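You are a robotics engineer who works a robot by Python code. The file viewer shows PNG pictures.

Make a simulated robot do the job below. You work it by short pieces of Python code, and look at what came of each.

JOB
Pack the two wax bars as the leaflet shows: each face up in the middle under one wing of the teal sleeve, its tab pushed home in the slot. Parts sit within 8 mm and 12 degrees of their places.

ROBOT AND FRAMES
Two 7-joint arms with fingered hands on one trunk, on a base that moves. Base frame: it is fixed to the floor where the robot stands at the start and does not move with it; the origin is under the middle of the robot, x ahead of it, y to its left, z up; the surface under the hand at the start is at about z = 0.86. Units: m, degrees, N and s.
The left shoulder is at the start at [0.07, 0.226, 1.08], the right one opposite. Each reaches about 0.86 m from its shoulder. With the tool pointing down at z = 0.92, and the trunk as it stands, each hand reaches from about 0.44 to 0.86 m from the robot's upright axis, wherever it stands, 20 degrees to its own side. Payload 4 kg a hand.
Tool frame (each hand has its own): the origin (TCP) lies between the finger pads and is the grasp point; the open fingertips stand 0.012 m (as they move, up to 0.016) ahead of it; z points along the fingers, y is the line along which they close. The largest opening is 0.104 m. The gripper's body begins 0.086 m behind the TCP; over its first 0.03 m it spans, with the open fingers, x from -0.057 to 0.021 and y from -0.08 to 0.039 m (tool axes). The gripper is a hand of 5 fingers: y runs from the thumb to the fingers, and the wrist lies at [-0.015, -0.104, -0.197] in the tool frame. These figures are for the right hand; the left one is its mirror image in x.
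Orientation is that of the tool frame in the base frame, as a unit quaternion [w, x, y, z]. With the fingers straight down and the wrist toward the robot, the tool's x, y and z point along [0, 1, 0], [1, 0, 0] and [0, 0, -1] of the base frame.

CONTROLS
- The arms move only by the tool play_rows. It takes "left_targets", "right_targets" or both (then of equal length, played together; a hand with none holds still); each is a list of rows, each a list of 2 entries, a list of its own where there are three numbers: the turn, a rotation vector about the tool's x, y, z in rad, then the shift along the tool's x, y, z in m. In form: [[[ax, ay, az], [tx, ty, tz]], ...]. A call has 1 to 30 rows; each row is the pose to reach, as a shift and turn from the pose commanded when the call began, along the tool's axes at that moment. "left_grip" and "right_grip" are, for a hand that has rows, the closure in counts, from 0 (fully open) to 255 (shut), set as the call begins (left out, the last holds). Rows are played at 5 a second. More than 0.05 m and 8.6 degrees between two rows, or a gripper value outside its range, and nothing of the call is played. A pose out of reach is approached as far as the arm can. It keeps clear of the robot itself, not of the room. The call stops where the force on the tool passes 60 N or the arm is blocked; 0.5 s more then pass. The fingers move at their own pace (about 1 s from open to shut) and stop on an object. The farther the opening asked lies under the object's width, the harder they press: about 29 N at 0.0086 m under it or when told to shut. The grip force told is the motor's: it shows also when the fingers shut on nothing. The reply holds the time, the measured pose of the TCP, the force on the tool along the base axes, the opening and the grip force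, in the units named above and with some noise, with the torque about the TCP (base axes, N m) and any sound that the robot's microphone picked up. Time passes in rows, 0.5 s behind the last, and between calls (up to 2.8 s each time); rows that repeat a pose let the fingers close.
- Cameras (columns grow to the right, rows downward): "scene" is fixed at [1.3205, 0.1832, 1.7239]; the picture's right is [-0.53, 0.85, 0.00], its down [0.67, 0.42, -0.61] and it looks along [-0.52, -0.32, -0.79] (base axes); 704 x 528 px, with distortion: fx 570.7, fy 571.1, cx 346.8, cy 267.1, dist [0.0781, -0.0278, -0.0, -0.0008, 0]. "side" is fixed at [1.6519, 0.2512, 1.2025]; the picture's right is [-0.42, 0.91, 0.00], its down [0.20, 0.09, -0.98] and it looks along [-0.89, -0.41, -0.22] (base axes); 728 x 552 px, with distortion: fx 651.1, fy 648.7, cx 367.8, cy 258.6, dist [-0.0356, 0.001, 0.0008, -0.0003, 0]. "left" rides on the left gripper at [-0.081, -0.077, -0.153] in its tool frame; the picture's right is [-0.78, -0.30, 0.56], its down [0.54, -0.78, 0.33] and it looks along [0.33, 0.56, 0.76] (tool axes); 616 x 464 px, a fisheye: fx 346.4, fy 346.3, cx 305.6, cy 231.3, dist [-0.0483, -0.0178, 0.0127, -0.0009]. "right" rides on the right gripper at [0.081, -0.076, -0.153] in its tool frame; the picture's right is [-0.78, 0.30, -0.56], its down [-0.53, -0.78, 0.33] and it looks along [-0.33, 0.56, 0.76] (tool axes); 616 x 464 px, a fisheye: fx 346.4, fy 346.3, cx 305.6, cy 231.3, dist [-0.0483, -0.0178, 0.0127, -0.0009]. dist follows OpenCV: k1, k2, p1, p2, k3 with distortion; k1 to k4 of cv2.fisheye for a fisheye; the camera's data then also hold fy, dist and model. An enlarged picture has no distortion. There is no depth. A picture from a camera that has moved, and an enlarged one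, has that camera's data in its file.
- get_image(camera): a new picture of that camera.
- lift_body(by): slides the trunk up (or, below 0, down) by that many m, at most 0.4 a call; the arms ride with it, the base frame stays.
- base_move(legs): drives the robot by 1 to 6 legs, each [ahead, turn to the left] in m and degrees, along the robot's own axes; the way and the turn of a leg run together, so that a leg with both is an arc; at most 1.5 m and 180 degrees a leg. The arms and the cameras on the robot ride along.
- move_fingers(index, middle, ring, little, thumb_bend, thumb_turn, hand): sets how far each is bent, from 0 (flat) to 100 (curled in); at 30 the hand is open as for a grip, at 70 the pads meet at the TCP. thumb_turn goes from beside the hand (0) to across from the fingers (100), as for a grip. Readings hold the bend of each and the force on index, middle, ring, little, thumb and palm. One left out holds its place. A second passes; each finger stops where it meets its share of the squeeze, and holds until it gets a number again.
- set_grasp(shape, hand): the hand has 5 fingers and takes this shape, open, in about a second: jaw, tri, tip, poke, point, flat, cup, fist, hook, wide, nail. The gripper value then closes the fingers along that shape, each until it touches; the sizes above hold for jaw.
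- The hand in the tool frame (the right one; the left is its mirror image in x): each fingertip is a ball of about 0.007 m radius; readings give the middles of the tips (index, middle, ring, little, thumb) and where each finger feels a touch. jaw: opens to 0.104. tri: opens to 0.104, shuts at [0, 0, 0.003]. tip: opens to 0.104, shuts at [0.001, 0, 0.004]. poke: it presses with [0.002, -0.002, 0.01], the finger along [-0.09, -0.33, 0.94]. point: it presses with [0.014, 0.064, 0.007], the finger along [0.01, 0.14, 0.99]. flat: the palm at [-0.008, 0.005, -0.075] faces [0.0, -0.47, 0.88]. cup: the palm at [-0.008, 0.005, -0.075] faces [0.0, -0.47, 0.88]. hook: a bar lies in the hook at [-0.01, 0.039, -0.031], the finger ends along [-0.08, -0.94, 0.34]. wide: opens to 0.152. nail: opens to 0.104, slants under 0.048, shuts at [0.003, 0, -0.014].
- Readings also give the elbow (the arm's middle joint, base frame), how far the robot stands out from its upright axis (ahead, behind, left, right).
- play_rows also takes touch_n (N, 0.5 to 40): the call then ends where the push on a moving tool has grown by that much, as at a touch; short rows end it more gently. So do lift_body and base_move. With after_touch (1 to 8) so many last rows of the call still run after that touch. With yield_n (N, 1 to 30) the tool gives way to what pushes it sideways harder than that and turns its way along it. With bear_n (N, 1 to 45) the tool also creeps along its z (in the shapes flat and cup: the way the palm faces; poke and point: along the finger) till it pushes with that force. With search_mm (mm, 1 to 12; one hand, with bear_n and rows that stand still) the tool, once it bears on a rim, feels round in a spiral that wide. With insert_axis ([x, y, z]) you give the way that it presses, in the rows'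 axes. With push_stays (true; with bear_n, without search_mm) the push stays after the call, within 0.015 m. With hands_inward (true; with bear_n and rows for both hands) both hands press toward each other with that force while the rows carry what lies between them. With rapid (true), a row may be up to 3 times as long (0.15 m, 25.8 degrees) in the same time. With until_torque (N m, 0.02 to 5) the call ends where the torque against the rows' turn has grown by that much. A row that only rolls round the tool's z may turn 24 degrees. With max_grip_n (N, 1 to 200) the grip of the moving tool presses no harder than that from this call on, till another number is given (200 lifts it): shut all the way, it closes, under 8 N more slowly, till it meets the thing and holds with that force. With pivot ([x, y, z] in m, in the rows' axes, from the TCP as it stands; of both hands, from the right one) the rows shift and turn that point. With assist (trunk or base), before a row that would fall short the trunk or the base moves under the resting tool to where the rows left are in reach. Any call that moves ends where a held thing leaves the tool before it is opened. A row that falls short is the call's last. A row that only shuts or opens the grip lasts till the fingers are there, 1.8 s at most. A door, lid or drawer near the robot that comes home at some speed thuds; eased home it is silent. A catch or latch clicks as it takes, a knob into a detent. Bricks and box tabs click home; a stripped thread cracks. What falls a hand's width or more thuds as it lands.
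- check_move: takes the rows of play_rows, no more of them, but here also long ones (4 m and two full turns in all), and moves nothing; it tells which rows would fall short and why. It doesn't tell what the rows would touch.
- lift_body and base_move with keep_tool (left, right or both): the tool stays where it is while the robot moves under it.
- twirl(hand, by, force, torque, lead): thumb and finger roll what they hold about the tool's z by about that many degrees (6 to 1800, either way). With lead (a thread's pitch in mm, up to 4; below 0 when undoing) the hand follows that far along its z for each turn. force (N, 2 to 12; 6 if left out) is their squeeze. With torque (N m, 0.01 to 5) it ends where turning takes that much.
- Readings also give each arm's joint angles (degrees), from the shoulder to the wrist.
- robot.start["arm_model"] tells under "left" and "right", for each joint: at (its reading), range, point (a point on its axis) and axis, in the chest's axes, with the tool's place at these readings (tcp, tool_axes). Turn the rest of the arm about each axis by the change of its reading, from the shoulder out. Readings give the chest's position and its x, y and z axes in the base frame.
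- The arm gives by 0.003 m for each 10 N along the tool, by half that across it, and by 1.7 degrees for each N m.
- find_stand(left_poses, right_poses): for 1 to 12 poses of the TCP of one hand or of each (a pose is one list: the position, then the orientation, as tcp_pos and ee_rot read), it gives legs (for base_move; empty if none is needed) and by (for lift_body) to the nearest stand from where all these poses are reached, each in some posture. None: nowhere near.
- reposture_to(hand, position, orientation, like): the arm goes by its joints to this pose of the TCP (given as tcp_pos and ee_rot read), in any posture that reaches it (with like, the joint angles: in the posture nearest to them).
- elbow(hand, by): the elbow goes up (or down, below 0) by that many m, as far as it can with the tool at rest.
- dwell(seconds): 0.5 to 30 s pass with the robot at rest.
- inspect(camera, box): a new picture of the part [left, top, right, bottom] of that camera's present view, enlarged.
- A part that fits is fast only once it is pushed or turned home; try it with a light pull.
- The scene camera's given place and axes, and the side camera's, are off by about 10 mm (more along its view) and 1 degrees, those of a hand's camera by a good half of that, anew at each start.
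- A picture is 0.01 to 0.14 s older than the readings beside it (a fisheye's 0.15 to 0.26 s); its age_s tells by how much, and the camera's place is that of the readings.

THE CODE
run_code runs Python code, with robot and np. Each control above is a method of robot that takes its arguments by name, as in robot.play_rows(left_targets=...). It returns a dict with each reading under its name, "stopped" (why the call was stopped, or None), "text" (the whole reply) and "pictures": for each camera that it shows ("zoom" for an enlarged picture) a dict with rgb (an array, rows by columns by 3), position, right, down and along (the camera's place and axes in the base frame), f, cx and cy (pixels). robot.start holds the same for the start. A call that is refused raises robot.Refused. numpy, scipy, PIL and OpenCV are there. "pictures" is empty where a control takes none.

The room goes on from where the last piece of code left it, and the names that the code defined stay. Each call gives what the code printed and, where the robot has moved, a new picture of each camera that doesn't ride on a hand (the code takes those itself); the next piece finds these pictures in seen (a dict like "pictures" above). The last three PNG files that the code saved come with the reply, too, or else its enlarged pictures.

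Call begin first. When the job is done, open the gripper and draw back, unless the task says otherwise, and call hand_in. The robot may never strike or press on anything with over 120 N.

Request:
begin()

```text
The code runs in /workdir/runs/start0.
time_s: 0.0
left_tcp_pos: [0.4705, 0.1941, 1.09]
left_ee_rot: [-0.001, 0.707, 0.707, -0.001]
left_contact_force: [0.3, 0.2, 0.4]
left_wrist_torque: [0.0, -0.04, 0.0]
left_grip_width: 0.1035
left_grasp_force: 0.1
left_shape: jaw
left_bend: [30.0, 30.0, 30.0, 30.0, 30.0, 97.0]
left_finger forces: [0.0, 0.1, 0.1, 0.0, 0.0, 0.0]
left_fingertips: [[-0.006, 0.0576, 0.0035], [0.0114, 0.0592, 0.0044], [0.0279, 0.0602, 0.0002], [0.0421, 0.057, -0.0194], [-0.0002, -0.0581, 0.0016]]
left_joint angles: [87.7, 45.0, -45.9, 120.1, 72.3, -114.3, 60.6]
left_elbow: [0.315, 0.4505, 1.0849]
right_tcp_pos: [0.4659, -0.2045, 1.078]
right_ee_rot: [0.0, 0.707, 0.707, 0.0]
right_contact_force: [-0.8, 0.2, 0.5]
right_wrist_torque: [0.02, 0.0, 0.03]
right_grip_width: 0.1035
right_grasp_force: 0.0
right_shape: jaw
right_bend: [30.0, 30.0, 30.0, 30.0, 30.0, 97.0]
right_finger forces: [0.0, 0.0, 0.1, 0.0, 0.0, 0.1]
right_fingertips: [[0.0059, 0.0578, 0.0033], [-0.0112, 0.0594, 0.0037], [-0.0284, 0.0587, -0.0004], [-0.0425, 0.0569, -0.0191], [0.0004, -0.0586, 0.0021]]
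right_joint angles: [84.5, 46.9, -43.7, 122.3, 71.7, -114.2, 59.9]
right_elbow: [0.3047, -0.4577, 1.0726]
trunk travel left (down, up): [-0.575, 0.365]
robot x, y, heading: [0.0003, 0.0018, -0.2]
stands out: [0.546, 0.27, 0.526, 0.534]
chest position: [0.0001, 0.0019, 1.0897]
chest axes: [[1.0, 0.0, -0.0002], [0.0, 1.0, 0.0002], [0.0002, -0.0002, 1.0]]
at 0 s; pictures: scene, side
```

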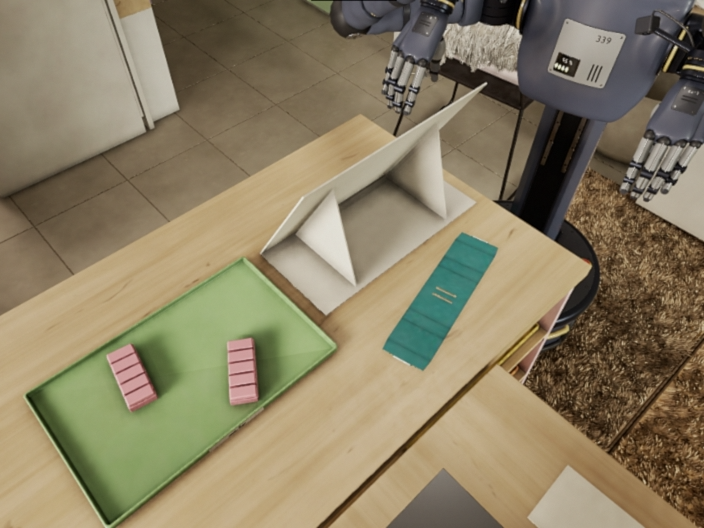

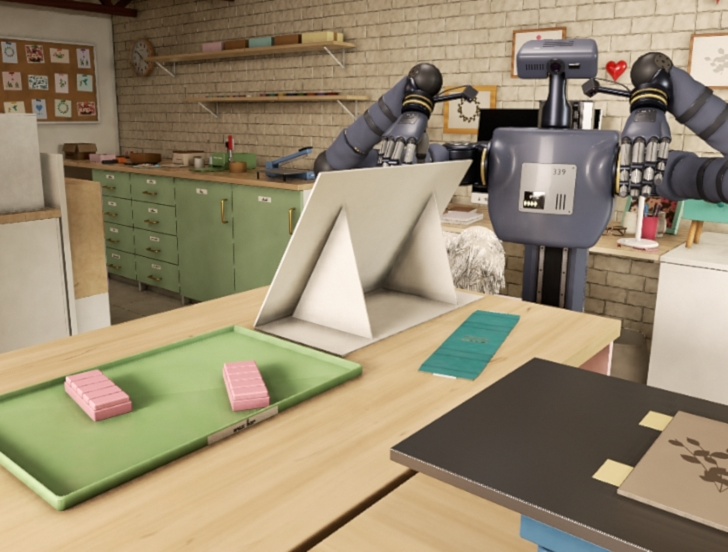

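```python
import numpy as np, cv2, json
from PIL import Image
print(robot.start.keys())
print(robot.start['arm_model'])
for k,v in robot.start['pictures'].items():
    print(k,{a:(b if a!='rgb' else b.shape) for a,b in v.items()})
def save(p,name):
    Image.fromarray(np.asarray(p['rgb']).astype(np.uint8)).save(name)
r=robot.get_image(camera='right'); print(r['text']); 
for k,v in r['pictures'].items():
    print(k,{a:(b if a!='rgb' else b.shape) for a,b in v.items()})
save(r['pictures']['right'],'r.png')
l=robot.get_image(camera='left'); save(l['pictures']['left'],'l.png')
z=robot.inspect(camera='scene',box=[360,220,520,380]); save(z['pictures']['zoom'],'z.png')
for k,v in z['pictures'].items():
    print(k,{a:(b if a!='rgb' else b.shape) for a,b in v.items()})
```

```text
dict_keys(['stopped', 'text', 'time_s', 'left_tcp_pos', 'left_ee_rot', 'left_contact_force', 'left_wrist_torque', 'left_grip_width', 'left_grasp_force', 'left_shape', 'left_bend', 'left_finger forces', 'left_fingertips', 'left_joint angles', 'left_elbow', 'right_tcp_pos', 'right_ee_rot', 'right_contact_force', 'right_wrist_torque', 'right_grip_width', 'right_grasp_force', 'right_shape', 'right_bend', 'right_finger forces', 'right_fingertips', 'right_joint angles', 'right_elbow', 'trunk travel left (down, up)', 'robot x, y, heading', 'stands out', 'chest position', 'chest axes', 'pictures', 'arm_model'])
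{'left': {'at': [87.69, 45.05, -45.9, 120.14, 72.27, -114.33, 60.64], 'range': [[-66.0, 170.0], [-23.0, 147.0], [-147.0, 147.0], [2.0, 144.0], [-164.0, 164.0], [-115.0, 115.0], [-172.0, 172.0]], 'point': [[0.0698, 0.1552, -0.0109], [0.0698, 0.2252, -0.0109], [0.1397, 0.2952, -0.0138], [0.3135, 0.4486, -0.0068], [0.3419, 0.377, 0.0588], [0.3648, 0.2096, 0.1849], [0.3979, 0.2095, 0.1409]], 'axis': [[0.0, -1.0, 0.0002], [0.0401, 0.0002, 0.9992], [-0.7059, -0.7077, 0.0284], [0.4633, -0.4917, -0.7372], [-0.1089, 0.794, -0.598], [-0.6966, -0.4901, -0.5239], [-0.6013, 0.0006, 0.799]], 'slides': [False, False, False, False, False, False, False], 'tcp': [0.4691, 0.1945, -0.0124], 'tool_axes': [[0.0005, 1.0, -0.0003], [1.0, -0.0005, -0.0006], [-0.0006, -0.0003, -1.0]]}, 'right': {'at': [84.53, 46.91, -43.7, 122.33, 71.69, -114.21, 59.91], 'range': [[-66.0, 170.0], [-23.0, 147.0], [-147.0, 147.0], [2.0, 144.0], [-164.0, 164.0], [-115.0, 115.0], [-172.0, 172.0]], 'point': [[0.0698, -0.1548, -0.0109], [0.0698, -0.2248, -0.0109], [0.1371, -0.2971, -0.0173], [0.3057, -0.4564, -0.0188], [0.3351, -0.3853, 0.047], [0.3601, -0.2189, 0.1739], [0.3932, -0.219, 0.13]], 'axis': [[0.0, -1.0, 0.0002], [-0.0951, -0.0002, -0.9955], [0.6801, -0.7302, -0.0649], [-0.4598, -0.4938, 0.738], [0.1188, 0.7894, 0.6022], [0.691, -0.5013, 0.5208], [0.6016, -0.0006, -0.7988]], 'slides': [False, False, False, False, False, False, False], 'tcp': [0.4645, -0.2041, -0.0234], 'tool_axes': [[0.0003, 1.0, -0.0005], [1.0, -0.0003, -0.0003], [-0.0003, -0.0005, -1.0]]}}
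scene {'position': array([1.3205, 0.1832, 1.7239]), 'right': array([-0.5318,  0.8469,  0.    ]), 'down': array([ 0.6705,  0.421 , -0.6109]), 'along': array([-0.5174, -0.3249, -0.7917]), 'f': 570.7, 'cx': 346.8, 'cy': 267.1, 'fy': 571.1, 'dist': array([ 0.0781, -0.0278, -0.    , -0.0008,  0.    ]), 'model': 'radial', 'age_s': 0.117, 'rgb': (528, 704, 3)}
right {'position': array([ 0.3874, -0.123 ,  1.2298]), 'right': array([ 0.2969, -0.7765,  0.5558]), 'down': array([-0.7765, -0.535 , -0.3327]), 'along': array([ 0.5558, -0.3329, -0.7618]), 'f': 346.4, 'cx': 305.6, 'cy': 231.3, 'fy': 346.3, 'dist': array([-0.0483, -0.0178,  0.0127, -0.0009]), 'model': 'fisheye', 'age_s': 0.231, 'rgb': (464, 616, 3)}
left {'position': array([0.3916, 0.1144, 1.2406]), 'right': array([-0.2976, -0.7771, -0.5547]), 'down': array([-0.7768,  0.5348, -0.3325]), 'along': array([ 0.555 ,  0.3319, -0.7628]), 'f': 346.4, 'cx': 305.6, 'cy': 231.3, 'fy': 346.3, 'dist': array([-0.0483, -0.0178,  0.0127, -0.0009]), 'model': 'fisheye', 'age_s': 0.212, 'rgb': (464, 616, 3)}
side {'position': array([1.6519, 0.2512, 1.2025]), 'right': array([-0.4181,  0.9084,  0.    ]), 'down': array([ 0.1966,  0.0905, -0.9763]), 'along': array([-0.8869, -0.4081, -0.2164]), 'f': 651.1, 'cx': 367.8, 'cy': 258.6, 'fy': 648.7, 'dist': array([-0.0356,  0.001 ,  0.0008, -0.0003,  0.    ]), 'model': 'radial', 'age_s': 0.125, 'rgb': (552, 728, 3)}
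taken
right {'position': array([ 0.3874, -0.123 ,  1.2298]), 'right': array([ 0.2969, -0.7765,  0.5558]), 'down': array([-0.7765, -0.535 , -0.3327]), 'along': array([ 0.5558, -0.3329, -0.7618]), 'f': 346.4, 'cx': 305.6, 'cy': 231.3, 'fy': 346.3, 'dist': array([-0.0483, -0.0178,  0.0127, -0.0009]), 'model': 'fisheye', 'age_s': 0.231, 'rgb': (464, 616, 3)}
zoom {'position': array([1.3205, 0.1832, 1.7239]), 'right': array([-0.5318,  0.8469,  0.    ]), 'down': array([ 0.6705,  0.421 , -0.6109]), 'along': array([-0.5174, -0.3249, -0.7917]), 'f': 1877.5, 'cx': 47.2, 'cy': 154.6, 'age_s': 0.117, 'rgb': (525, 704, 3)}
at 0 s; pictures: r.png, l.png, z.png
```

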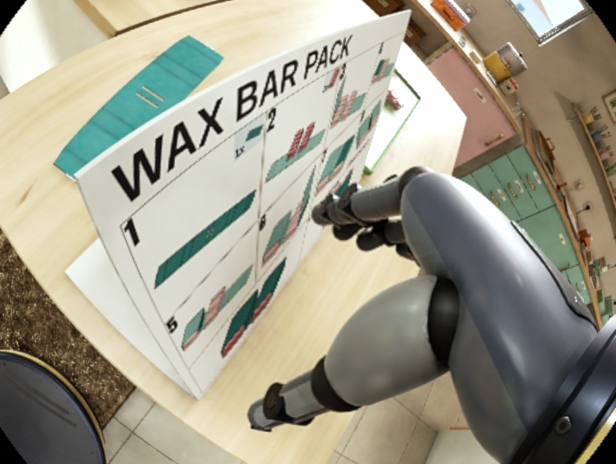

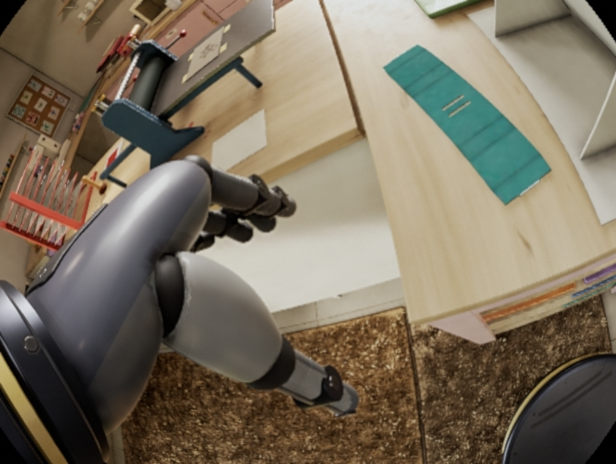

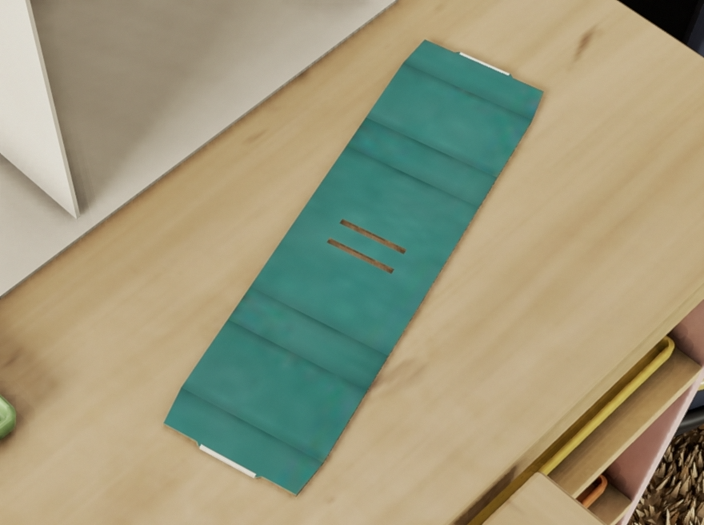

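```python
from scipy.spatial.transform import Rotation as Rot
def ray(p,u,v):
    fx=p['f']; fy=p.get('fy',fx)
    pt=np.array([[[u,v]]],float)
    K=np.array([[fx,0,p['cx']],[0,fy,p['cy']],[0,0,1]])
    if 'dist' in p and p.get('model')=='fisheye':
        xy=cv2.fisheye.undistortPoints(pt,K,np.array(p['dist'],float))[0,0]
    elif 'dist' in p:
        xy=cv2.undistortPoints(pt,K,np.array(p['dist'],float))[0,0]
    else:
        xy=np.array([(u-p['cx'])/fx,(v-p['cy'])/fy])
    d=xy[0]*np.array(p['right'])+xy[1]*np.array(p['down'])+np.array(p['along'])
    return np.array(p['position']),d/np.linalg.norm(d)
def onz(p,u,v,z=0.86):
    o,d=ray(p,u,v); return o+d*(z-o[2])/d[2]
def proj(p,X):
    X=np.atleast_2d(np.array(X,float))-np.array(p['position'])
    c=np.stack([X@np.array(p['right']),X@np.array(p['down']),X@np.array(p['along'])],1)
    fx=p['f']; fy=p.get('fy',fx)
    K=np.array([[fx,0,p['cx']],[0,fy,p['cy']],[0,0,1]])
    if 'dist' in p and p.get('model')=='fisheye':
        return cv2.fisheye.projectPoints(c[None],np.zeros(3),np.zeros(3),K,np.array(p['dist'],float))[0][0]
    d=np.array(p['dist'],float) if 'dist' in p else np.zeros(5)
    return cv2.projectPoints(c,np.zeros(3),np.zeros(3),K,d)[0][:,0]
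def tri(obs):
    A=np.zeros((3,3));b=np.zeros(3);rs=[]
    for p,u,v in obs:
        o,d=ray(p,u,v);M=np.eye(3)-np.outer(d,d);A+=M;b+=M@o;rs.append((o,M))
    X=np.linalg.solve(A,b)
    return X,[np.linalg.norm(M@(X-o)) for o,M in rs]
np.set_printoptions(precision=4,suppress=True,linewidth=150)
S0=robot.start['pictures']['scene'];D0=robot.start['pictures']['side']
Z0=z['pictures']['zoom']
for n,uv in dict(a=(425,40),b=(543,91),c=(297,494),d=(165,424),s1a=(341,221),s1b=(405,251),s2a=(328,241),s2b=(393,270)).items():
    print(n,onz(Z0,*uv))
for n,uv in dict(tblcorner1=(590,263),tblcorner2=(360,114),st1=(262,254),st2=(327,314),st3=(476,202),tray1=(245,258),tray2=(336,346),tray3=(110,526),tray4=(25,395),bar1=(132,375),bar2=(242,370)).items():
    print(n,onz(S0,*uv))
print('standtop',tri([(S0,303,196),(D0,319,172)]),tri([(S0,487,83),(D0,472,158)]))
print('tbl',tri([(S0,590,263),(D0,620,320)]))
print('sleeve',tri([(S0,424,369),(D0,474,379)]),tri([(S0,497,248),(D0,519,315)]),tri([(S0,384,349),(D0,419,370)]))
zz=robot.inspect(camera='right',box=[60,0,420,380]); save(zz['pictures']['zoom'],'z.png')
```

```text
a [ 0.5586 -0.0231  0.86  ]
b [0.558  0.0538 0.86  ]
c [0.8733 0.0529 0.86  ]
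d [ 0.8739 -0.0244  0.86  ]
s1a [ 0.7077 -0.0053  0.86  ]
s1b [0.7072 0.0343 0.86  ]
s2a [ 0.724  -0.0053  0.86  ]
s2b [0.7224 0.0342 0.86  ]
tblcorner1 [0.5019 0.2147 0.86  ]
tblcorner2 [ 0.3472 -0.3906  0.86  ]
st1 [ 0.8163 -0.3279  0.86  ]
st2 [ 0.8649 -0.1449  0.86  ]
st3 [ 0.4674 -0.0342  0.86  ]
tray1 [ 0.8416 -0.3495  0.86  ]
tray2 [ 0.9113 -0.0957  0.86  ]
tray3 [ 1.3158 -0.2084  0.86  ]
tray4 [ 1.2473 -0.4692  0.86  ]
bar1 [ 1.1346 -0.3518  0.86  ]
bar2 [ 1.0328 -0.2042  0.86  ]
standtop (array([ 0.8521, -0.1893,  1.1243]), [np.float64(0.002180994100948611), np.float64(0.002180994100948577)]) (array([ 0.4576, -0.0775,  1.1241]), [np.float64(0.006416385224526333), np.float64(0.006416385224526481)])
tbl (array([0.5018, 0.2076, 0.8586]), [np.float64(0.0072326669748421285), np.float64(0.007232666974842175)])
sleeve (array([0.8736, 0.0497, 0.8658]), [np.float64(0.004085361640147301), np.float64(0.004085361640147241)]) (array([0.5655, 0.0461, 0.8645]), [np.float64(0.006849964745614575), np.float64(0.006849964745614515)]) (array([ 0.8771, -0.0251,  0.8669]), [np.float64(0.004188853196781334), np.float64(0.0041888531967814065)])
at 0 s; pictures: z.png
```

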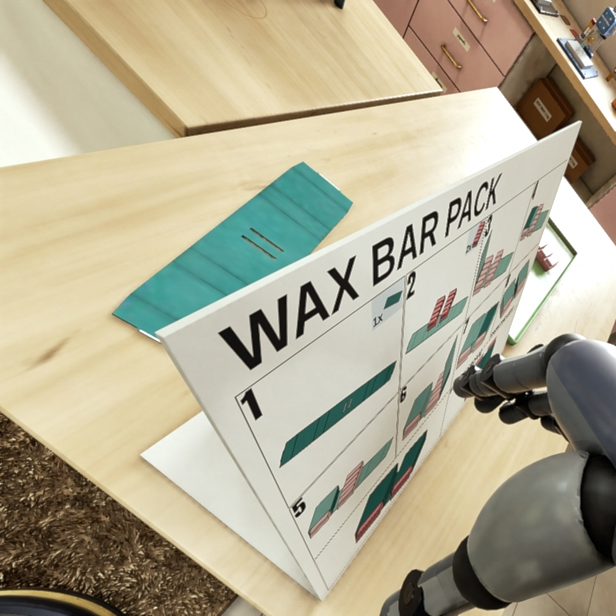

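```python
ST={'r':robot.start}
def upd(r):
    if 'left_tcp_pos' in r: ST['r']=r
    return r
def q2R(q): return Rot.from_quat([q[1],q[2],q[3],q[0]]).as_matrix()
def R2q(R):
    q=Rot.from_matrix(R).as_quat(); return [float(q[3]),float(q[0]),float(q[1]),float(q[2])]
def pose(h):
    r=ST['r']; return np.array(r[h+'_tcp_pos'],float),q2R(r[h+'_ee_rot'])
def interp(p0,R0,wps,step=0.03,astep=7.0):
    out=[];p,R=p0,R0
    for (p1,R1) in wps:
        p1=np.array(p1,float); R1=R if R1 is None else R1
        rv=Rot.from_matrix(R.T@R1).as_rotvec()
        n=max(1,int(np.ceil(max(np.linalg.norm(p1-p)/step,np.degrees(np.linalg.norm(rv))/astep))))
        for i in range(1,n+1):
            t=i/n; out.append((p+(p1-p)*t,R@Rot.from_rotvec(rv*t).as_matrix()))
        p,R=p1,R1
    return out
def torows(p0,R0,ps):
    return [[Rot.from_matrix(R0.T@R).as_rotvec().tolist(),(R0.T@(p-p0)).tolist()] for p,R in ps]
def brief(r,h=None):
    s='t=%.1f stopped=%s'%(r.get('time_s',-1),r.get('stopped'))
    for hh in ([h] if h else ['left','right']):
        s+='\n %s pos %s q %s F %s w %s gf %s ff %s'%(hh,r[hh+'_tcp_pos'],r[hh+'_ee_rot'],r[hh+'_contact_force'],r[hh+'_grip_width'],r[hh+'_grasp_force'],r[hh+'_finger forces'])
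    extra=[l for l in r['text'].split('\n') if not l.startswith(('left_','right_','time_s','trunk travel','robot x','stands out','chest '))]
    if extra: s+='\n '+' | '.join(extra)
    print(s)
def check(h,wps):
    p0,R0=pose(h); R=R0; ps=[]
    for p,R1 in wps:
        R=R if R1 is None else R1; ps.append((np.array(p,float),R))
    r=robot.check_move(**{h+'_targets':torows(p0,R0,ps)}); print(r['text']); return r
def move(h,wps,step=0.03,astep=7.0,grip=None,quiet=False,hold=0,**kw):
    p0,R0=pose(h); ps=interp(p0,R0,wps,step,astep); ps+= [ps[-1]]*hold
    while ps:
        ch,ps=ps[:30],ps[30:]
        a={h+'_targets':torows(p0,R0,ch)}
        if grip is not None: a[h+'_grip']=grip
        r=upd(robot.play_rows(**a,**kw))
        if r['stopped']: break
        p0,R0=ch[-1]
    if not quiet: brief(r,h)
    return r
Rdown=np.array([[0,1,0],[1,0,0],[0,0,-1]],float).T
def Rz(a): return Rot.from_euler('z',a,degrees=True).as_matrix()
def Rx(a): return Rot.from_euler('x',a,degrees=True).as_matrix()
def Ry(a): return Rot.from_euler('y',a,degrees=True).as_matrix()
CAM={}
for h in ['left','right']:
    p,R=pose(h);c=robot.start['pictures'][h]
    CAM[h]=(R.T@(c['position']-p),R.T@np.stack([c['right'],c['down'],c['along']],1))
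print(CAM)
R1=Rz(90)@Rdown
R1=Rx(20)@R1
p1=np.array([0.55,-0.46,1.12])
print(p1+R1@CAM['right'][0],R1@CAM['right'][1])
check('right',[([0.46,-0.40,1.15],Rdown),(p1,R1)])
```

```text
{'left': (array([-0.0797, -0.0793, -0.1504]), array([[-0.7771,  0.5348,  0.3319],
       [-0.296 , -0.7759,  0.5572],
       [ 0.5555,  0.3347,  0.7612]])), 'right': (array([ 0.0815, -0.0785, -0.1518]), array([[-0.7765, -0.535 , -0.3329],
       [ 0.2969, -0.7765,  0.5558],
       [-0.5558,  0.3327,  0.7618]]))}
[ 0.4685 -0.5857  1.2358] [[ 0.7765  0.535   0.3329]
 [ 0.0889 -0.6159  0.7828]
 [ 0.6238 -0.5782 -0.5258]]
right hand would fall short: row 2 (row 2: joint 6 at its end (1 is at the shoulder); short by 0.012 m and 10.0 degrees; the last pose is in reach with the trunk moved by 0.15 m; with assist the robot looks for a place from which the rows are in reach)
right fingertips at the last pose, as now bent (base frame): [[0.543, -0.403, 1.136], [0.56, -0.402, 1.135], [0.577, -0.403, 1.139], [0.592, -0.412, 1.156], [0.549, -0.514, 1.097]]
at 0 s; pictures: scene, side
```

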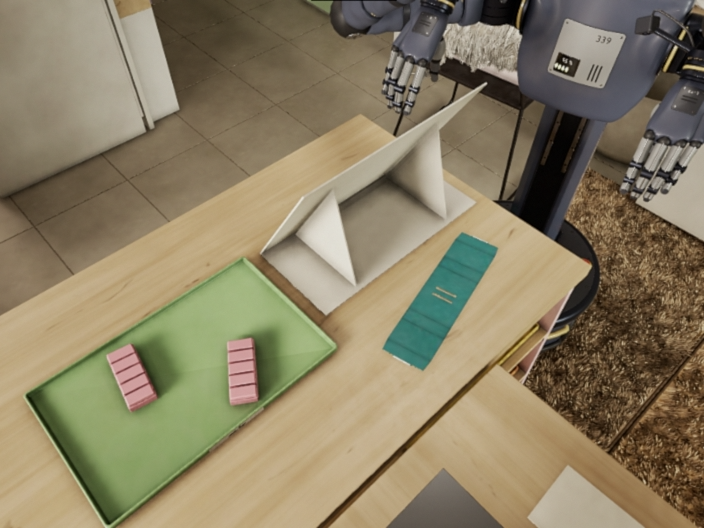

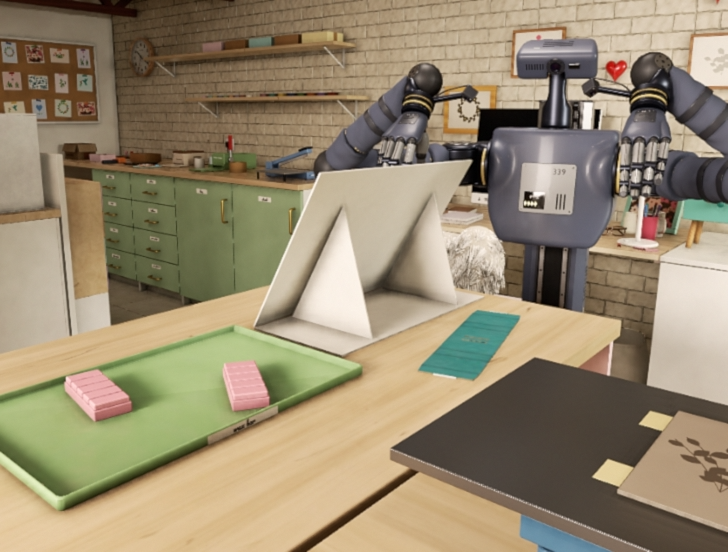

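```python
r=upd(robot.lift_body(by=0.15)); brief(r)
R1=Rz(55)@Rdown
R1=Rx(15)@R1
p1=np.array([0.56,-0.55,1.20])-R1@CAM['right'][0]
print(p1,R1@CAM['right'][1])
c=check('right',[([0.48,-0.40,1.22],Rdown),(p1,R1)])
```

```text
t=2.4 stopped=None
 left pos [0.4709, 0.1951, 1.2484] q [-0.001, 0.707, 0.707, -0.001] F [-0.1, 0.8, 0.8] w 0.1035 gf 0.1 ff [0.1, 0.0, 0.0, 0.0, 0.0, 0.0]
 right pos [0.4658, -0.2032, 1.2365] q [0.0, 0.707, 0.707, -0.001] F [-0.1, -0.3, -0.9] w 0.1038 gf 0.1 ff [0.0, 0.1, 0.0, 0.0, 0.0, 0.1]
[ 0.6718 -0.4938  1.0579] [[ 0.8064 -0.0071  0.5915]
 [-0.3391 -0.8247  0.4525]
 [ 0.4845 -0.5654 -0.6674]]
right hand would fall short: row 2 (row 2: joint 4 at its end (1 is at the shoulder); short by 0.037 m and 8.0 degrees; no clear posture reaches the last pose from here; it does with the base 0.2 m ahead and 0.0 to the left; it does with the tool turned by [-17.0, -24.0, -6.0] degrees about the base axes; with assist the robot looks for a place from which the rows are in reach)
right fingertips at the last pose, as now bent (base frame): [[0.699, -0.444, 1.059], [0.714, -0.452, 1.055], [0.727, -0.463, 1.057], [0.739, -0.477, 1.072], [0.637, -0.54, 1.034]]
at 2 s; pictures: scene, side
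```

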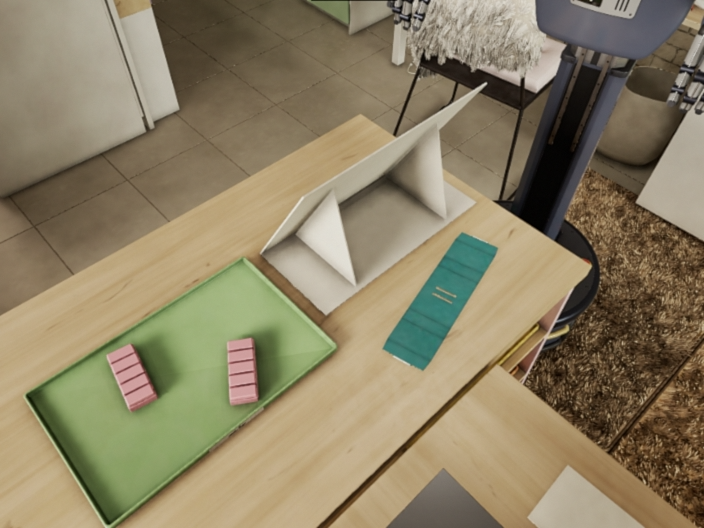

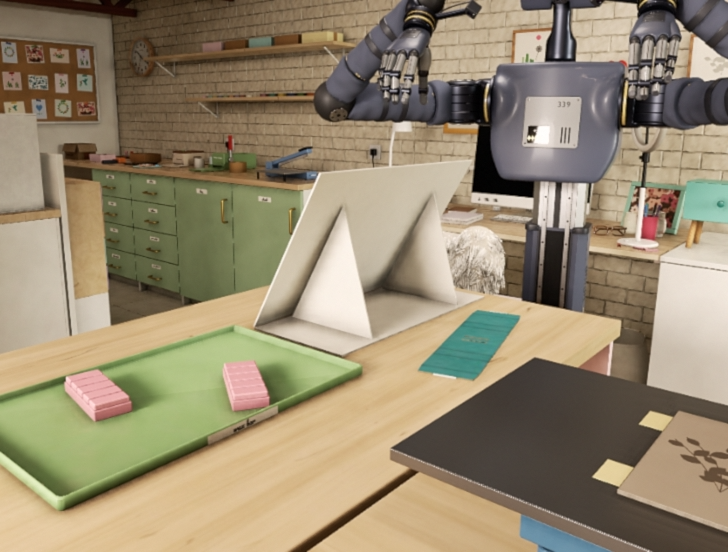

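```python
AM=robot.start['arm_model']
def fk(h,q,full=False):
    m=AM[h]; R=np.eye(3); t=np.zeros(3); pts=[];axs=[]
    for i in range(7):
        a=np.array(m['axis'][i]);a=a/np.linalg.norm(a);p=np.array(m['point'][i])
        pts.append(R@p+t);axs.append(R@a)
        Ri=Rot.from_rotvec(a*np.radians(q[i]-m['at'][i])).as_matrix()
        t=R@(p-Ri@p)+t; R=R@Ri
    P=R@np.array(m['tcp'])+t; T=R@np.array(m['tool_axes']).T
    return (P,T,np.array(pts),np.array(axs)) if full else (P,T)
def chest():
    r=ST['r']; return np.array(r['chest position']),np.array(r['chest axes']).T
def ik(h,p,R,q0=None,ch=None,iters=100,margin=2):
    c,C=chest() if ch is None else ch
    pl=C.T@(np.array(p)-c);Rl=C.T@R
    q=np.array(ST['r'][h+'_joint angles'] if q0 is None else q0,float)
    lo,hi=np.array(AM[h]['range']).T; lo=lo+margin;hi=hi-margin
    q=np.clip(q,lo,hi)
    for it in range(iters):
        P,T,pts,axs=fk(h,q,True)
        e=np.r_[pl-P,0.3*Rot.from_matrix(Rl@T.T).as_rotvec()]
        if np.linalg.norm(e)<2e-4: break
        J=np.vstack([np.cross(axs,P-pts).T,0.3*axs.T])
        free=np.ones(7,bool)
        for k in range(3):
            Jf=J*free
            dq=np.degrees(Jf.T@np.linalg.solve(Jf@Jf.T+1e-4*np.eye(6),e))
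            bad=((q<=lo+1e-6)&(dq<0))|((q>=hi-1e-6)&(dq>0))
            if not bad.any(): break
            free&=~bad
        dq*=min(1,15/max(1e-9,np.abs(dq).max()))
        q=np.clip(q+dq,lo,hi)
    return q,np.linalg.norm(e[:3]),np.degrees(np.linalg.norm(e[3:])/0.3),c+(C@pts.T).T
c,C=chest(); P,T=fk('right',ST['r']['right_joint angles']); print(c+C@P,pose('right')[0])
R1=Rx(12)@Rz(55)@Rdown
p1=np.array([0.56,-0.47,1.10])
print(p1+R1@CAM['right'][0],R1@CAM['right'][1]); print(ik('right',p1,R1)[:3])
c=check('right',[([0.48,-0.40,1.22],Rdown),(p1,R1)])
if 'short' not in c['text'].split('\n')[0] or 'no row' in c['text']:
    move('right',[([0.48,-0.40,1.22],Rdown),(p1,R1)])
    r=robot.get_image(camera='right');save(r['pictures']['right'],'r.png')
```

```text
[ 0.4652 -0.2019  1.226 ] [ 0.4658 -0.2032  1.2365]
[ 0.4482 -0.5187  1.2448] [[ 0.8064 -0.0071  0.5915]
 [-0.3133 -0.8532  0.417 ]
 [ 0.5016 -0.5215 -0.6902]]
(array([ 65.1124,  59.7708, -31.7118,  55.6518, 103.8544, -96.3073, -57.691 ]), np.float64(3.2856445091932e-06), np.float64(0.00031336355748820023))
every row is in reach
right fingertips at the last pose, as now bent (base frame): [[0.587, -0.42, 1.098], [0.602, -0.428, 1.095], [0.616, -0.438, 1.097], [0.627, -0.452, 1.114], [0.525, -0.517, 1.078]]
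t=6.0 stopped=None
 right pos [0.5605, -0.4688, 1.1] q [-0.033, 0.299, 0.948, 0.102] F [-0.1, 0.0, 0.5] w 0.1038 gf 0.0 ff [0.1, 0.0, 0.1, 0.1, 0.0, 0.0]
 right joints allow a turn about the tool's z of: [210.0, -30.0]
at 6 s; pictures: scene, side, r.png
```

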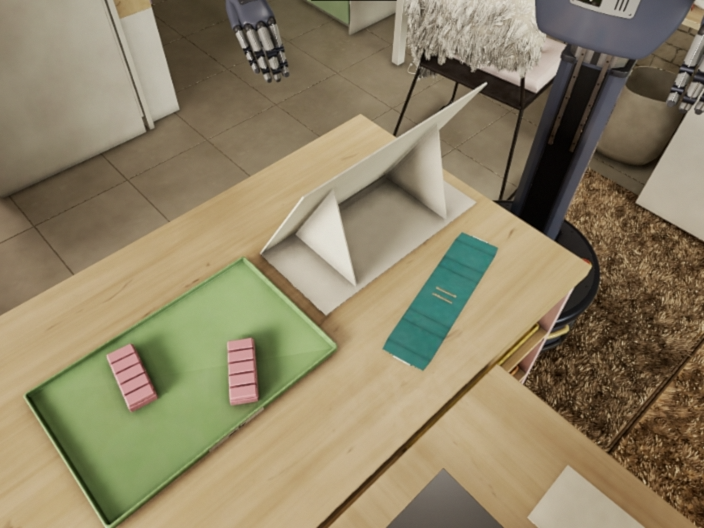

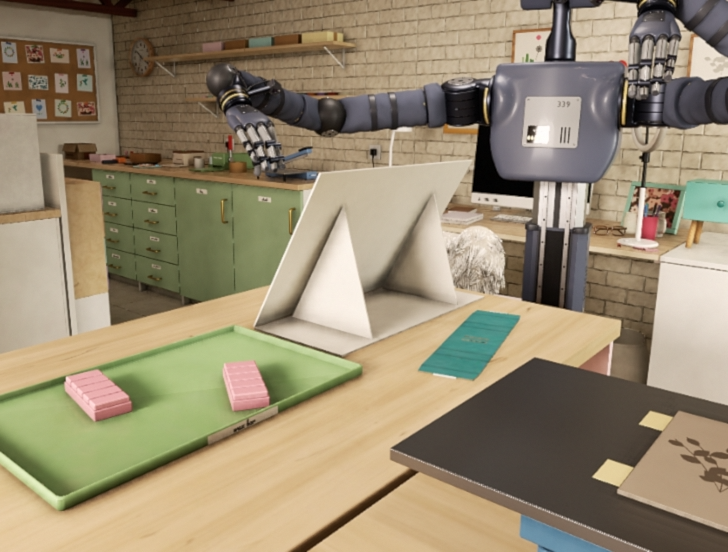

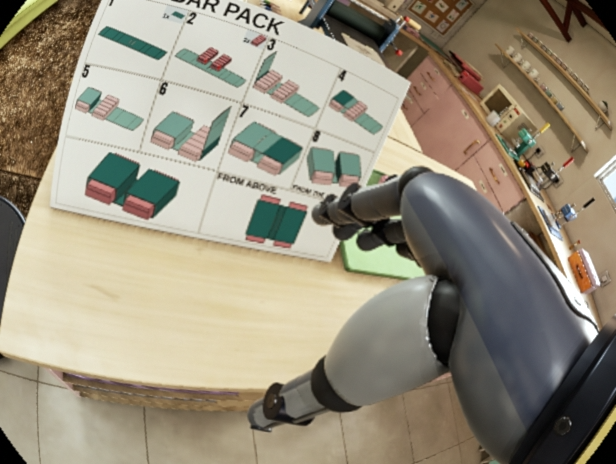

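```python
def zoom(cam,box,name='z.png'):
    p=robot.inspect(camera=cam,box=[int(b) for b in box])['pictures']['zoom']; save(p,name); return p
def pic(cam,name=None):
    p=robot.get_image(camera=cam)['pictures'][cam]
    if name: save(p,name)
    return p
zoom('right',[65,0,265,170],'z1.png');zoom('right',[220,30,410,200],'z2.png');zoom('right',[60,130,360,270],'z3.png')
```

```text
at 6 s; pictures: z1.png, z2.png, z3.png
```

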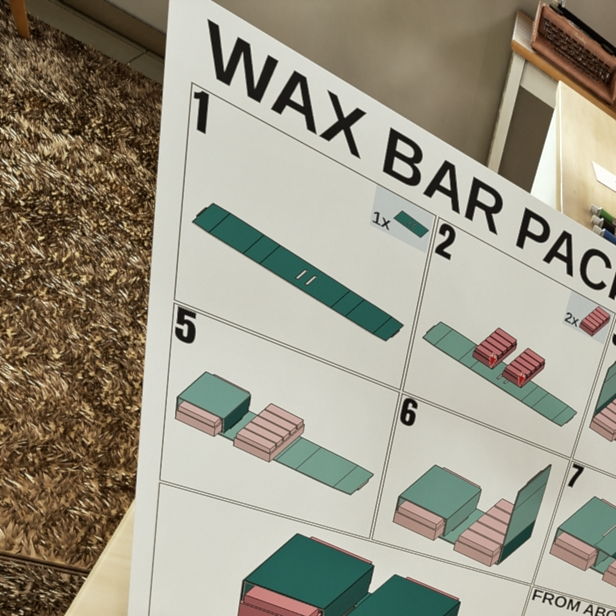

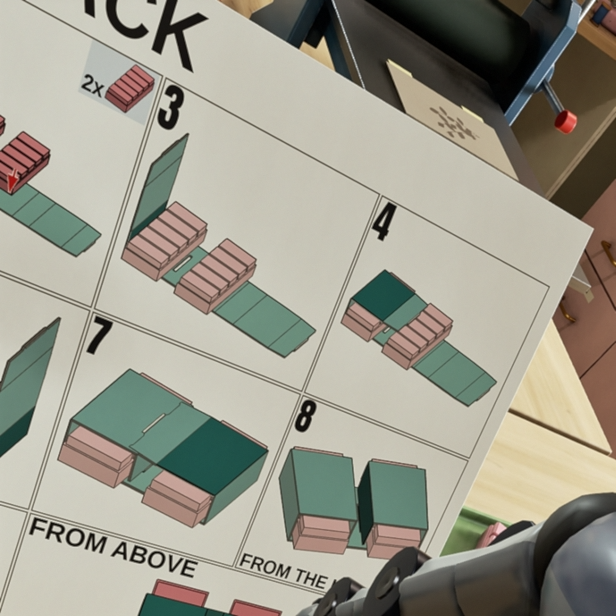

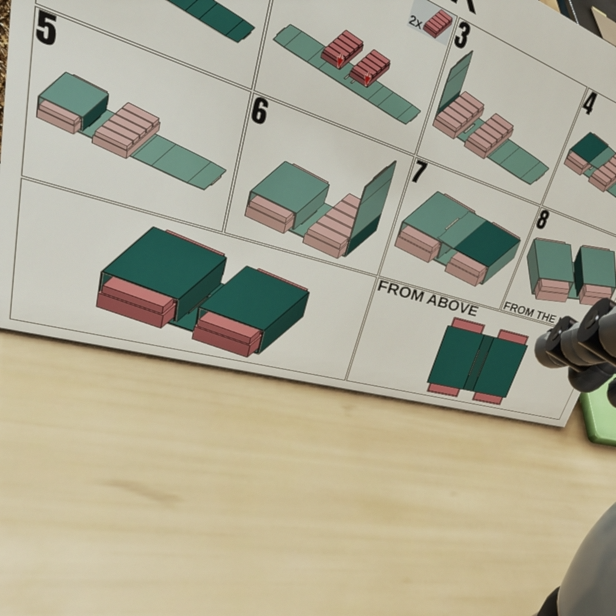

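```python
zoom('right',[225,135,375,255],'z1.png');zoom('right',[75,140,195,230],'z2.png');ZB=zoom('scene',[90,310,290,440],'z3.png')
```

```text
at 6 s; pictures: z1.png, z2.png, z3.png
```

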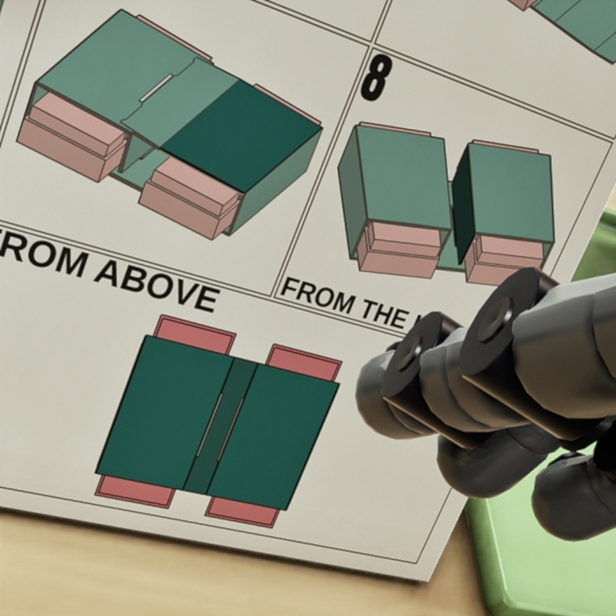

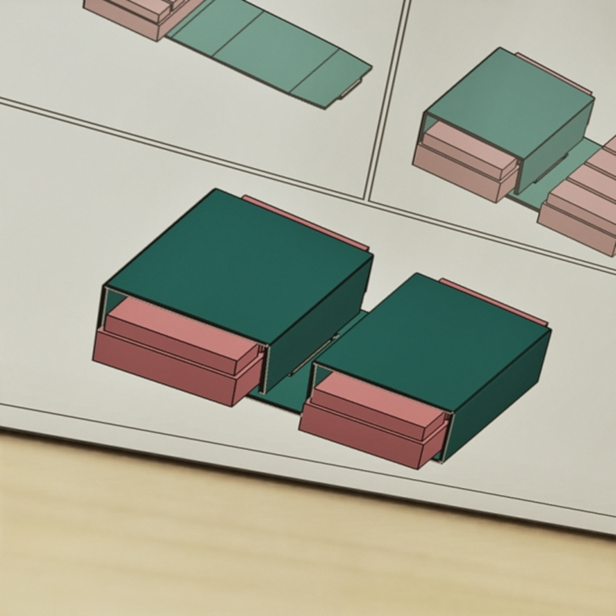

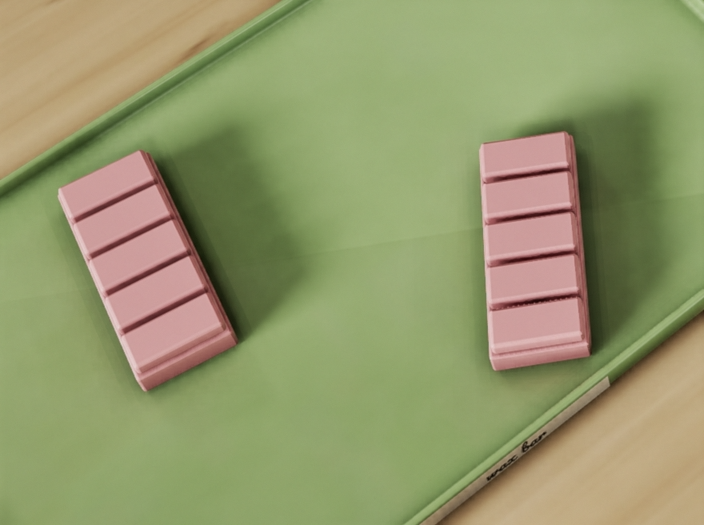

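```python
ZS=zoom('side',[400,290,540,395],'z1.png');ZB2=zoom('side',[50,330,290,440],'z2.png');ZA=zoom('scene',[375,225,505,375],'z3.png')
```

```text
at 6 s; pictures: z1.png, z2.png, z3.png
```

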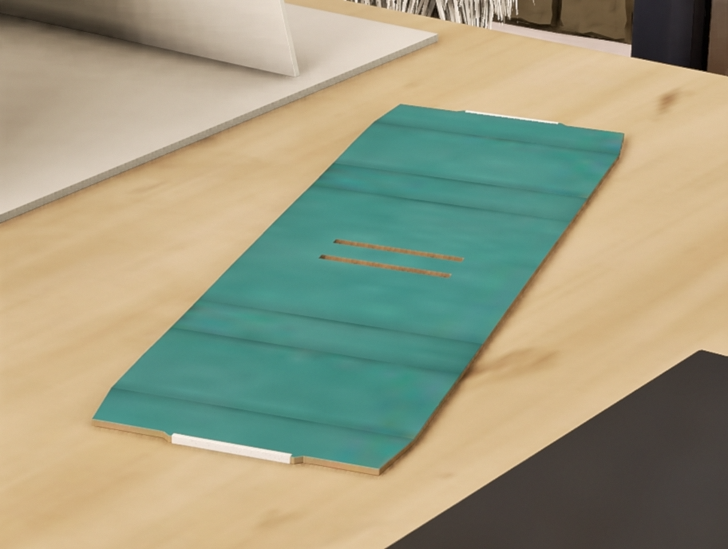

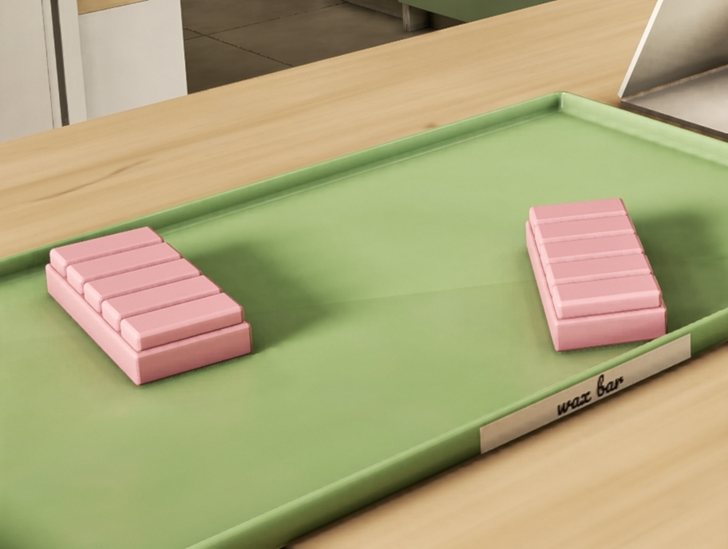

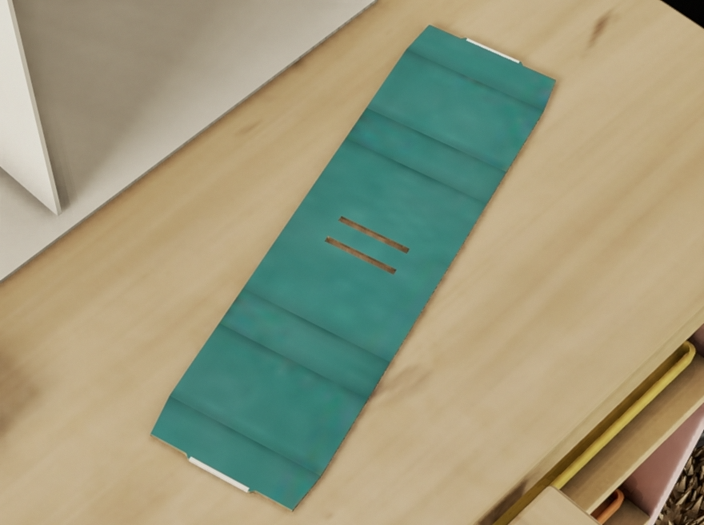

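```python
pairs=dict(nearR=((429,26),(400,104)),nearL=((556,79),(624,133)),farL=((293,508),(379,469)),farR=((152,433),(93,419)),
 n3R=((407,50),(376,121)),n3L=((542,112),(618,158)),n2R=((366,109),(333,162)),n2L=((506,172),(587,199)),n1R=((346,139),(312,186)),n1L=((487,203),(571,222)),
 f1R=((243,291),(199,300)),f1L=((389,364),(482,346)),f2R=((220,324),(172,327)),f2L=((368,400),(461,375)),f3R=((170,397),(112,387)),f3L=((320,477),(412,440)),
 s1R=((340,219),(334,242)),s1L=((409,251),(463,259)),s2R=((326,239),(320,257)),s2L=((396,271),(451,275)),
 tabfR=((189,459),(172,436)),tabfL=((249,490),(291,456)),tabnR=((467,39),(465,111)),tabnL=((520,62),(559,123)))
for k,(a,b) in pairs.items():
    X,e=tri([(ZA,*a),(ZS,*b)]); print(k,X,np.round(e[0],4),onz(ZA,*a,0.862))
print('bars')
bp=dict(A1=((59,190),(50,250)),A2=((142,150),(149,226)),A3=((224,325),(241,308)),A4=((135,368),(138,337)),Ab3=((237,342),(251,352)),Ab4=((146,391),(139,385)),
 B1=((481,144),(530,207)),B2=((566,131),(622,198)),B3=((581,329),(660,291)),B4=((493,342),(559,302)),Bb3=((590,356),(666,336)),Bb4=((494,371),(558,352)))
BX={}
for k,(a,b) in bp.items():
    X,e=tri([(ZB,*a),(ZB2,*b)]); BX[k]=X;print(k,X,np.round(e[0],4))
for a,b in [('A1','A2'),('A2','A3'),('A3','A4'),('A4','A1'),('Ab3','Ab4'),('B1','B2'),('B2','B3'),('B3','B4'),('B4','B1'),('Bb3','Bb4')]:
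    d=BX[b]-BX[a];print(a,b,np.linalg.norm(d).round(4),np.degrees(np.arctan2(d[1],d[0])).round(1))
```

```text
nearR [ 0.5642 -0.0286  0.8638] 0.0066 [ 0.561  -0.0226  0.862 ]
nearL [0.5613 0.0476 0.8628] 0.007 [0.559  0.0542 0.862 ]
farL [0.8765 0.0493 0.8655] 0.0042 [0.8737 0.0528 0.862 ]
farR [ 0.8772 -0.0271  0.8659] 0.0037 [ 0.8741 -0.0245  0.862 ]
n3R [ 0.5872 -0.031   0.864 ] 0.0062 [ 0.584  -0.0255  0.862 ]
n3L [0.5865 0.0506 0.8619] 0.0066 [0.5852 0.057  0.862 ]
n2R [ 0.6384 -0.0312  0.8646] 0.0059 [ 0.6348 -0.0261  0.862 ]
n2L [0.6363 0.051  0.8631] 0.0064 [0.634  0.0571 0.862 ]
n1R [ 0.6623 -0.0311  0.8637] 0.0057 [ 0.6596 -0.026   0.862 ]
n1L [0.6607 0.0512 0.8632] 0.0061 [0.6585 0.057  0.862 ]
f1R [ 0.7804 -0.03    0.8655] 0.0046 [ 0.777  -0.0264  0.862 ]
f1L [0.7795 0.0521 0.8645] 0.005 [0.7767 0.0565 0.862 ]
f2R [ 0.8043 -0.0301  0.8656] 0.0044 [ 0.801  -0.0267  0.862 ]
f2L [0.804  0.0524 0.8649] 0.005 [0.8011 0.0568 0.862 ]
f3R [ 0.8552 -0.0298  0.8663] 0.0039 [ 0.8518 -0.0271  0.862 ]
f3L [0.855  0.0523 0.8656] 0.0045 [0.852  0.0562 0.862 ]
s1R [ 0.7124 -0.0094  0.8643] 0.0054 [ 0.7095 -0.0046  0.862 ]
s1L [0.712  0.0301 0.8646] 0.0057 [0.7088 0.0352 0.862 ]
s2R [ 0.728  -0.0094  0.8646] 0.0051 [ 0.725 -0.005  0.862]
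s2L [0.7268 0.0301 0.8645] 0.0054 [0.7238 0.035  0.862 ]
tabfR [ 0.8802 -0.0046  0.8663] 0.0036 [ 0.877  -0.0021  0.862 ]
tabfL [0.8796 0.0273 0.8662] 0.0041 [0.8764 0.0305 0.862 ]
tabnR [ 0.5613 -0.0065  0.8634] 0.0068 [ 0.5584 -0.0002  0.862 ]
tabnL [0.561  0.0257 0.8633] 0.007 [0.5582 0.0322 0.862 ]
bars
A1 [ 1.1362 -0.3923  0.891 ] 0.0007
A2 [ 1.1007 -0.3755  0.891 ] 0.0004
A3 [ 1.1455 -0.2808  0.8909] 0.0005
A4 [ 1.1802 -0.2981  0.8909] 0.0019
Ab3 [ 1.1444 -0.2796  0.8728] 0.0011
Ab4 [ 1.1827 -0.2966  0.8733] 0.0015
B1 [ 1.014  -0.2452  0.8895] 0.0006
B2 [ 0.9869 -0.2163  0.8887] 0.0008
B3 [ 1.0631 -0.1476  0.8891] 0.0001
B4 [ 1.0887 -0.1763  0.8897] 0.0
Bb3 [ 1.0664 -0.143   0.8726] 0.0004
Bb4 [ 1.0942 -0.1743  0.8719] 0.0004
A1 A2 0.0393 154.7
A2 A3 0.1048 64.7
A3 A4 0.0388 -26.5
A4 A1 0.104 -115.1
Ab3 Ab4 0.0419 -24.0
B1 B2 0.0395 133.2
B2 B3 0.1026 42.0
B3 B4 0.0385 -48.3
B4 B1 0.1017 -137.3
Bb3 Bb4 0.0419 -48.3
at 6 s; pictures: none, as the robot has not moved
```

```python
S=seen['scene'] if 'scene' in seen else S0
for n,uv in dict(chair1=(393,140),chair2=(500,203),chair3=(440,118),cab1=(0,197),cab2=(150,130),cab3=(180,110),green=(350,33),deskleg=(398,64),whitecab=(636,203),whitecab2=(703,240),bin=(635,165),base1=(600,275),base2=(560,215)).items():
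    print(n,onz(S0,*uv,0.0))
for n,uv in dict(t2a=(499,365),t2b=(690,520),t2c=(325,527)).items(): print(n,onz(S0,*uv,0.86))
print('press',tri([(S0,443,468),(D0,535,358)]), onz(D0,390,449,1.0))
A=np.mean([BX[k] for k in ['A1','A2','A3','A4']],0);B=np.mean([BX[k] for k in ['B1','B2','B3','B4']],0);print(A,B)
RA=Rz(64.8)@Rdown;RB=Rz(42.3)@Rdown
for lp,rp in [([list(B[:2])+[0.88]+R2q(Rz(132.3)@Rdown)],[list(A[:2])+[0.88]+R2q(Rz(154.8)@Rdown)])]:
    try: print(robot.find_stand(left_poses=[[float(x) for x in lp[0]]],right_poses=[[float(x) for x in rp[0]]])['text'])
    except Exception as e: print(e)
zoom('right',[0,250,400,464],'z1.png')
l=pic('left','l.png')
```

```text
chair1 [-0.5416 -0.7359  0.    ]
chair2 [-0.4287 -0.1642  0.    ]
chair3 [-0.7962 -0.6243  0.    ]
cab1 [ 0.6422 -1.9201  0.    ]
cab2 [ 0.0006 -1.7162  0.    ]
cab3 [-0.1843 -1.7009 -0.    ]
green [-1.188  -1.3708  0.    ]
deskleg [-1.0742 -1.0064  0.    ]
whitecab [-0.7174  0.3035  0.    ]
whitecab2 [-0.6501  0.5713 -0.    ]
bin [-0.9432  0.2367  0.    ]
base1 [-0.2766  0.2948  0.    ]
base2 [-0.4927  0.0671  0.    ]
t2a [0.7957 0.1553 0.86  ]
t2b [0.878  0.4696 0.86  ]
t2c [1.161  0.0471 0.86  ]
press (array([1.0415, 0.1527, 0.9709]), [np.float64(0.0028080400500626454), np.float64(0.0028080400500626775)]) [1.3128 0.1103 1.    ]
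[ 1.1406 -0.3366  0.8909] [ 1.0382 -0.1963  0.8892]
legs: [[0.0, -45.0], [1.1667, 0.0], [0.0, 105.0]]
by: -0.1
at 6 s; pictures: scene, side, z1.png, l.png
```

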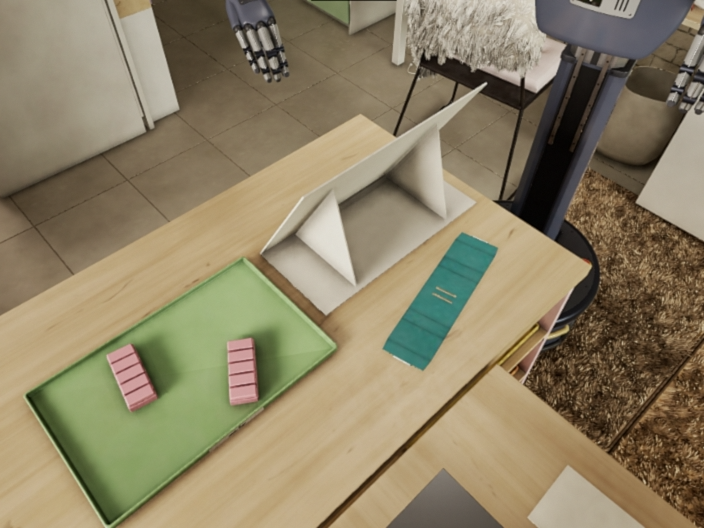

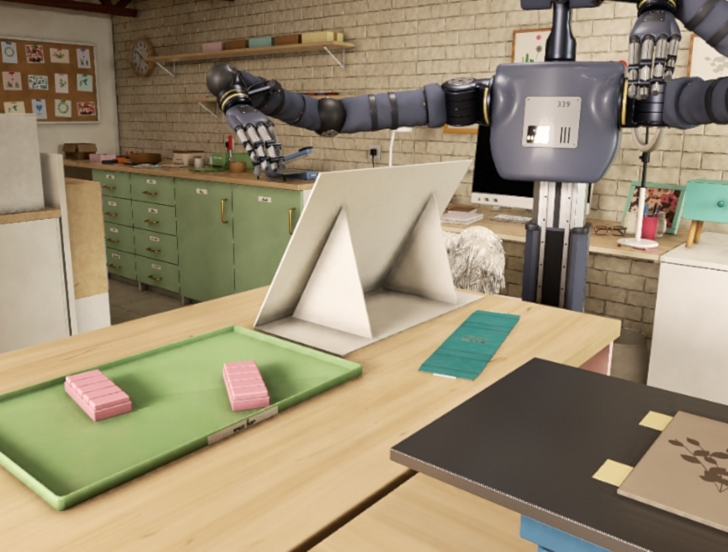

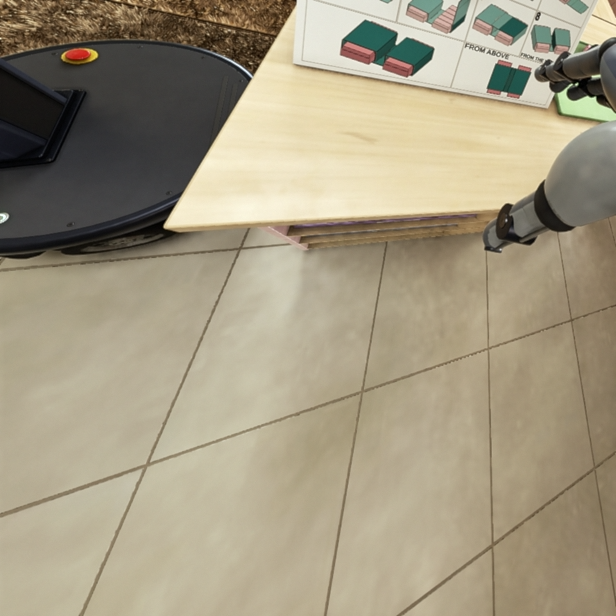

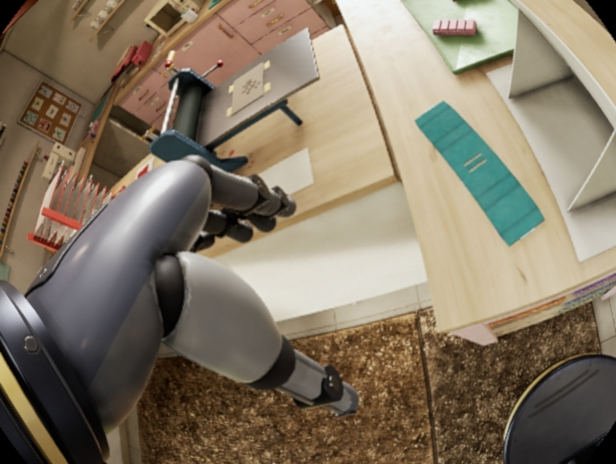

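```python
zoom('side',[410,345,500,390],'z1.png');zoom('side',[455,300,535,345],'z2.png');zoom('left',[470,180,560,260],'z3.png')
```

```text
at 6 s; pictures: z1.png, z2.png, z3.png
```

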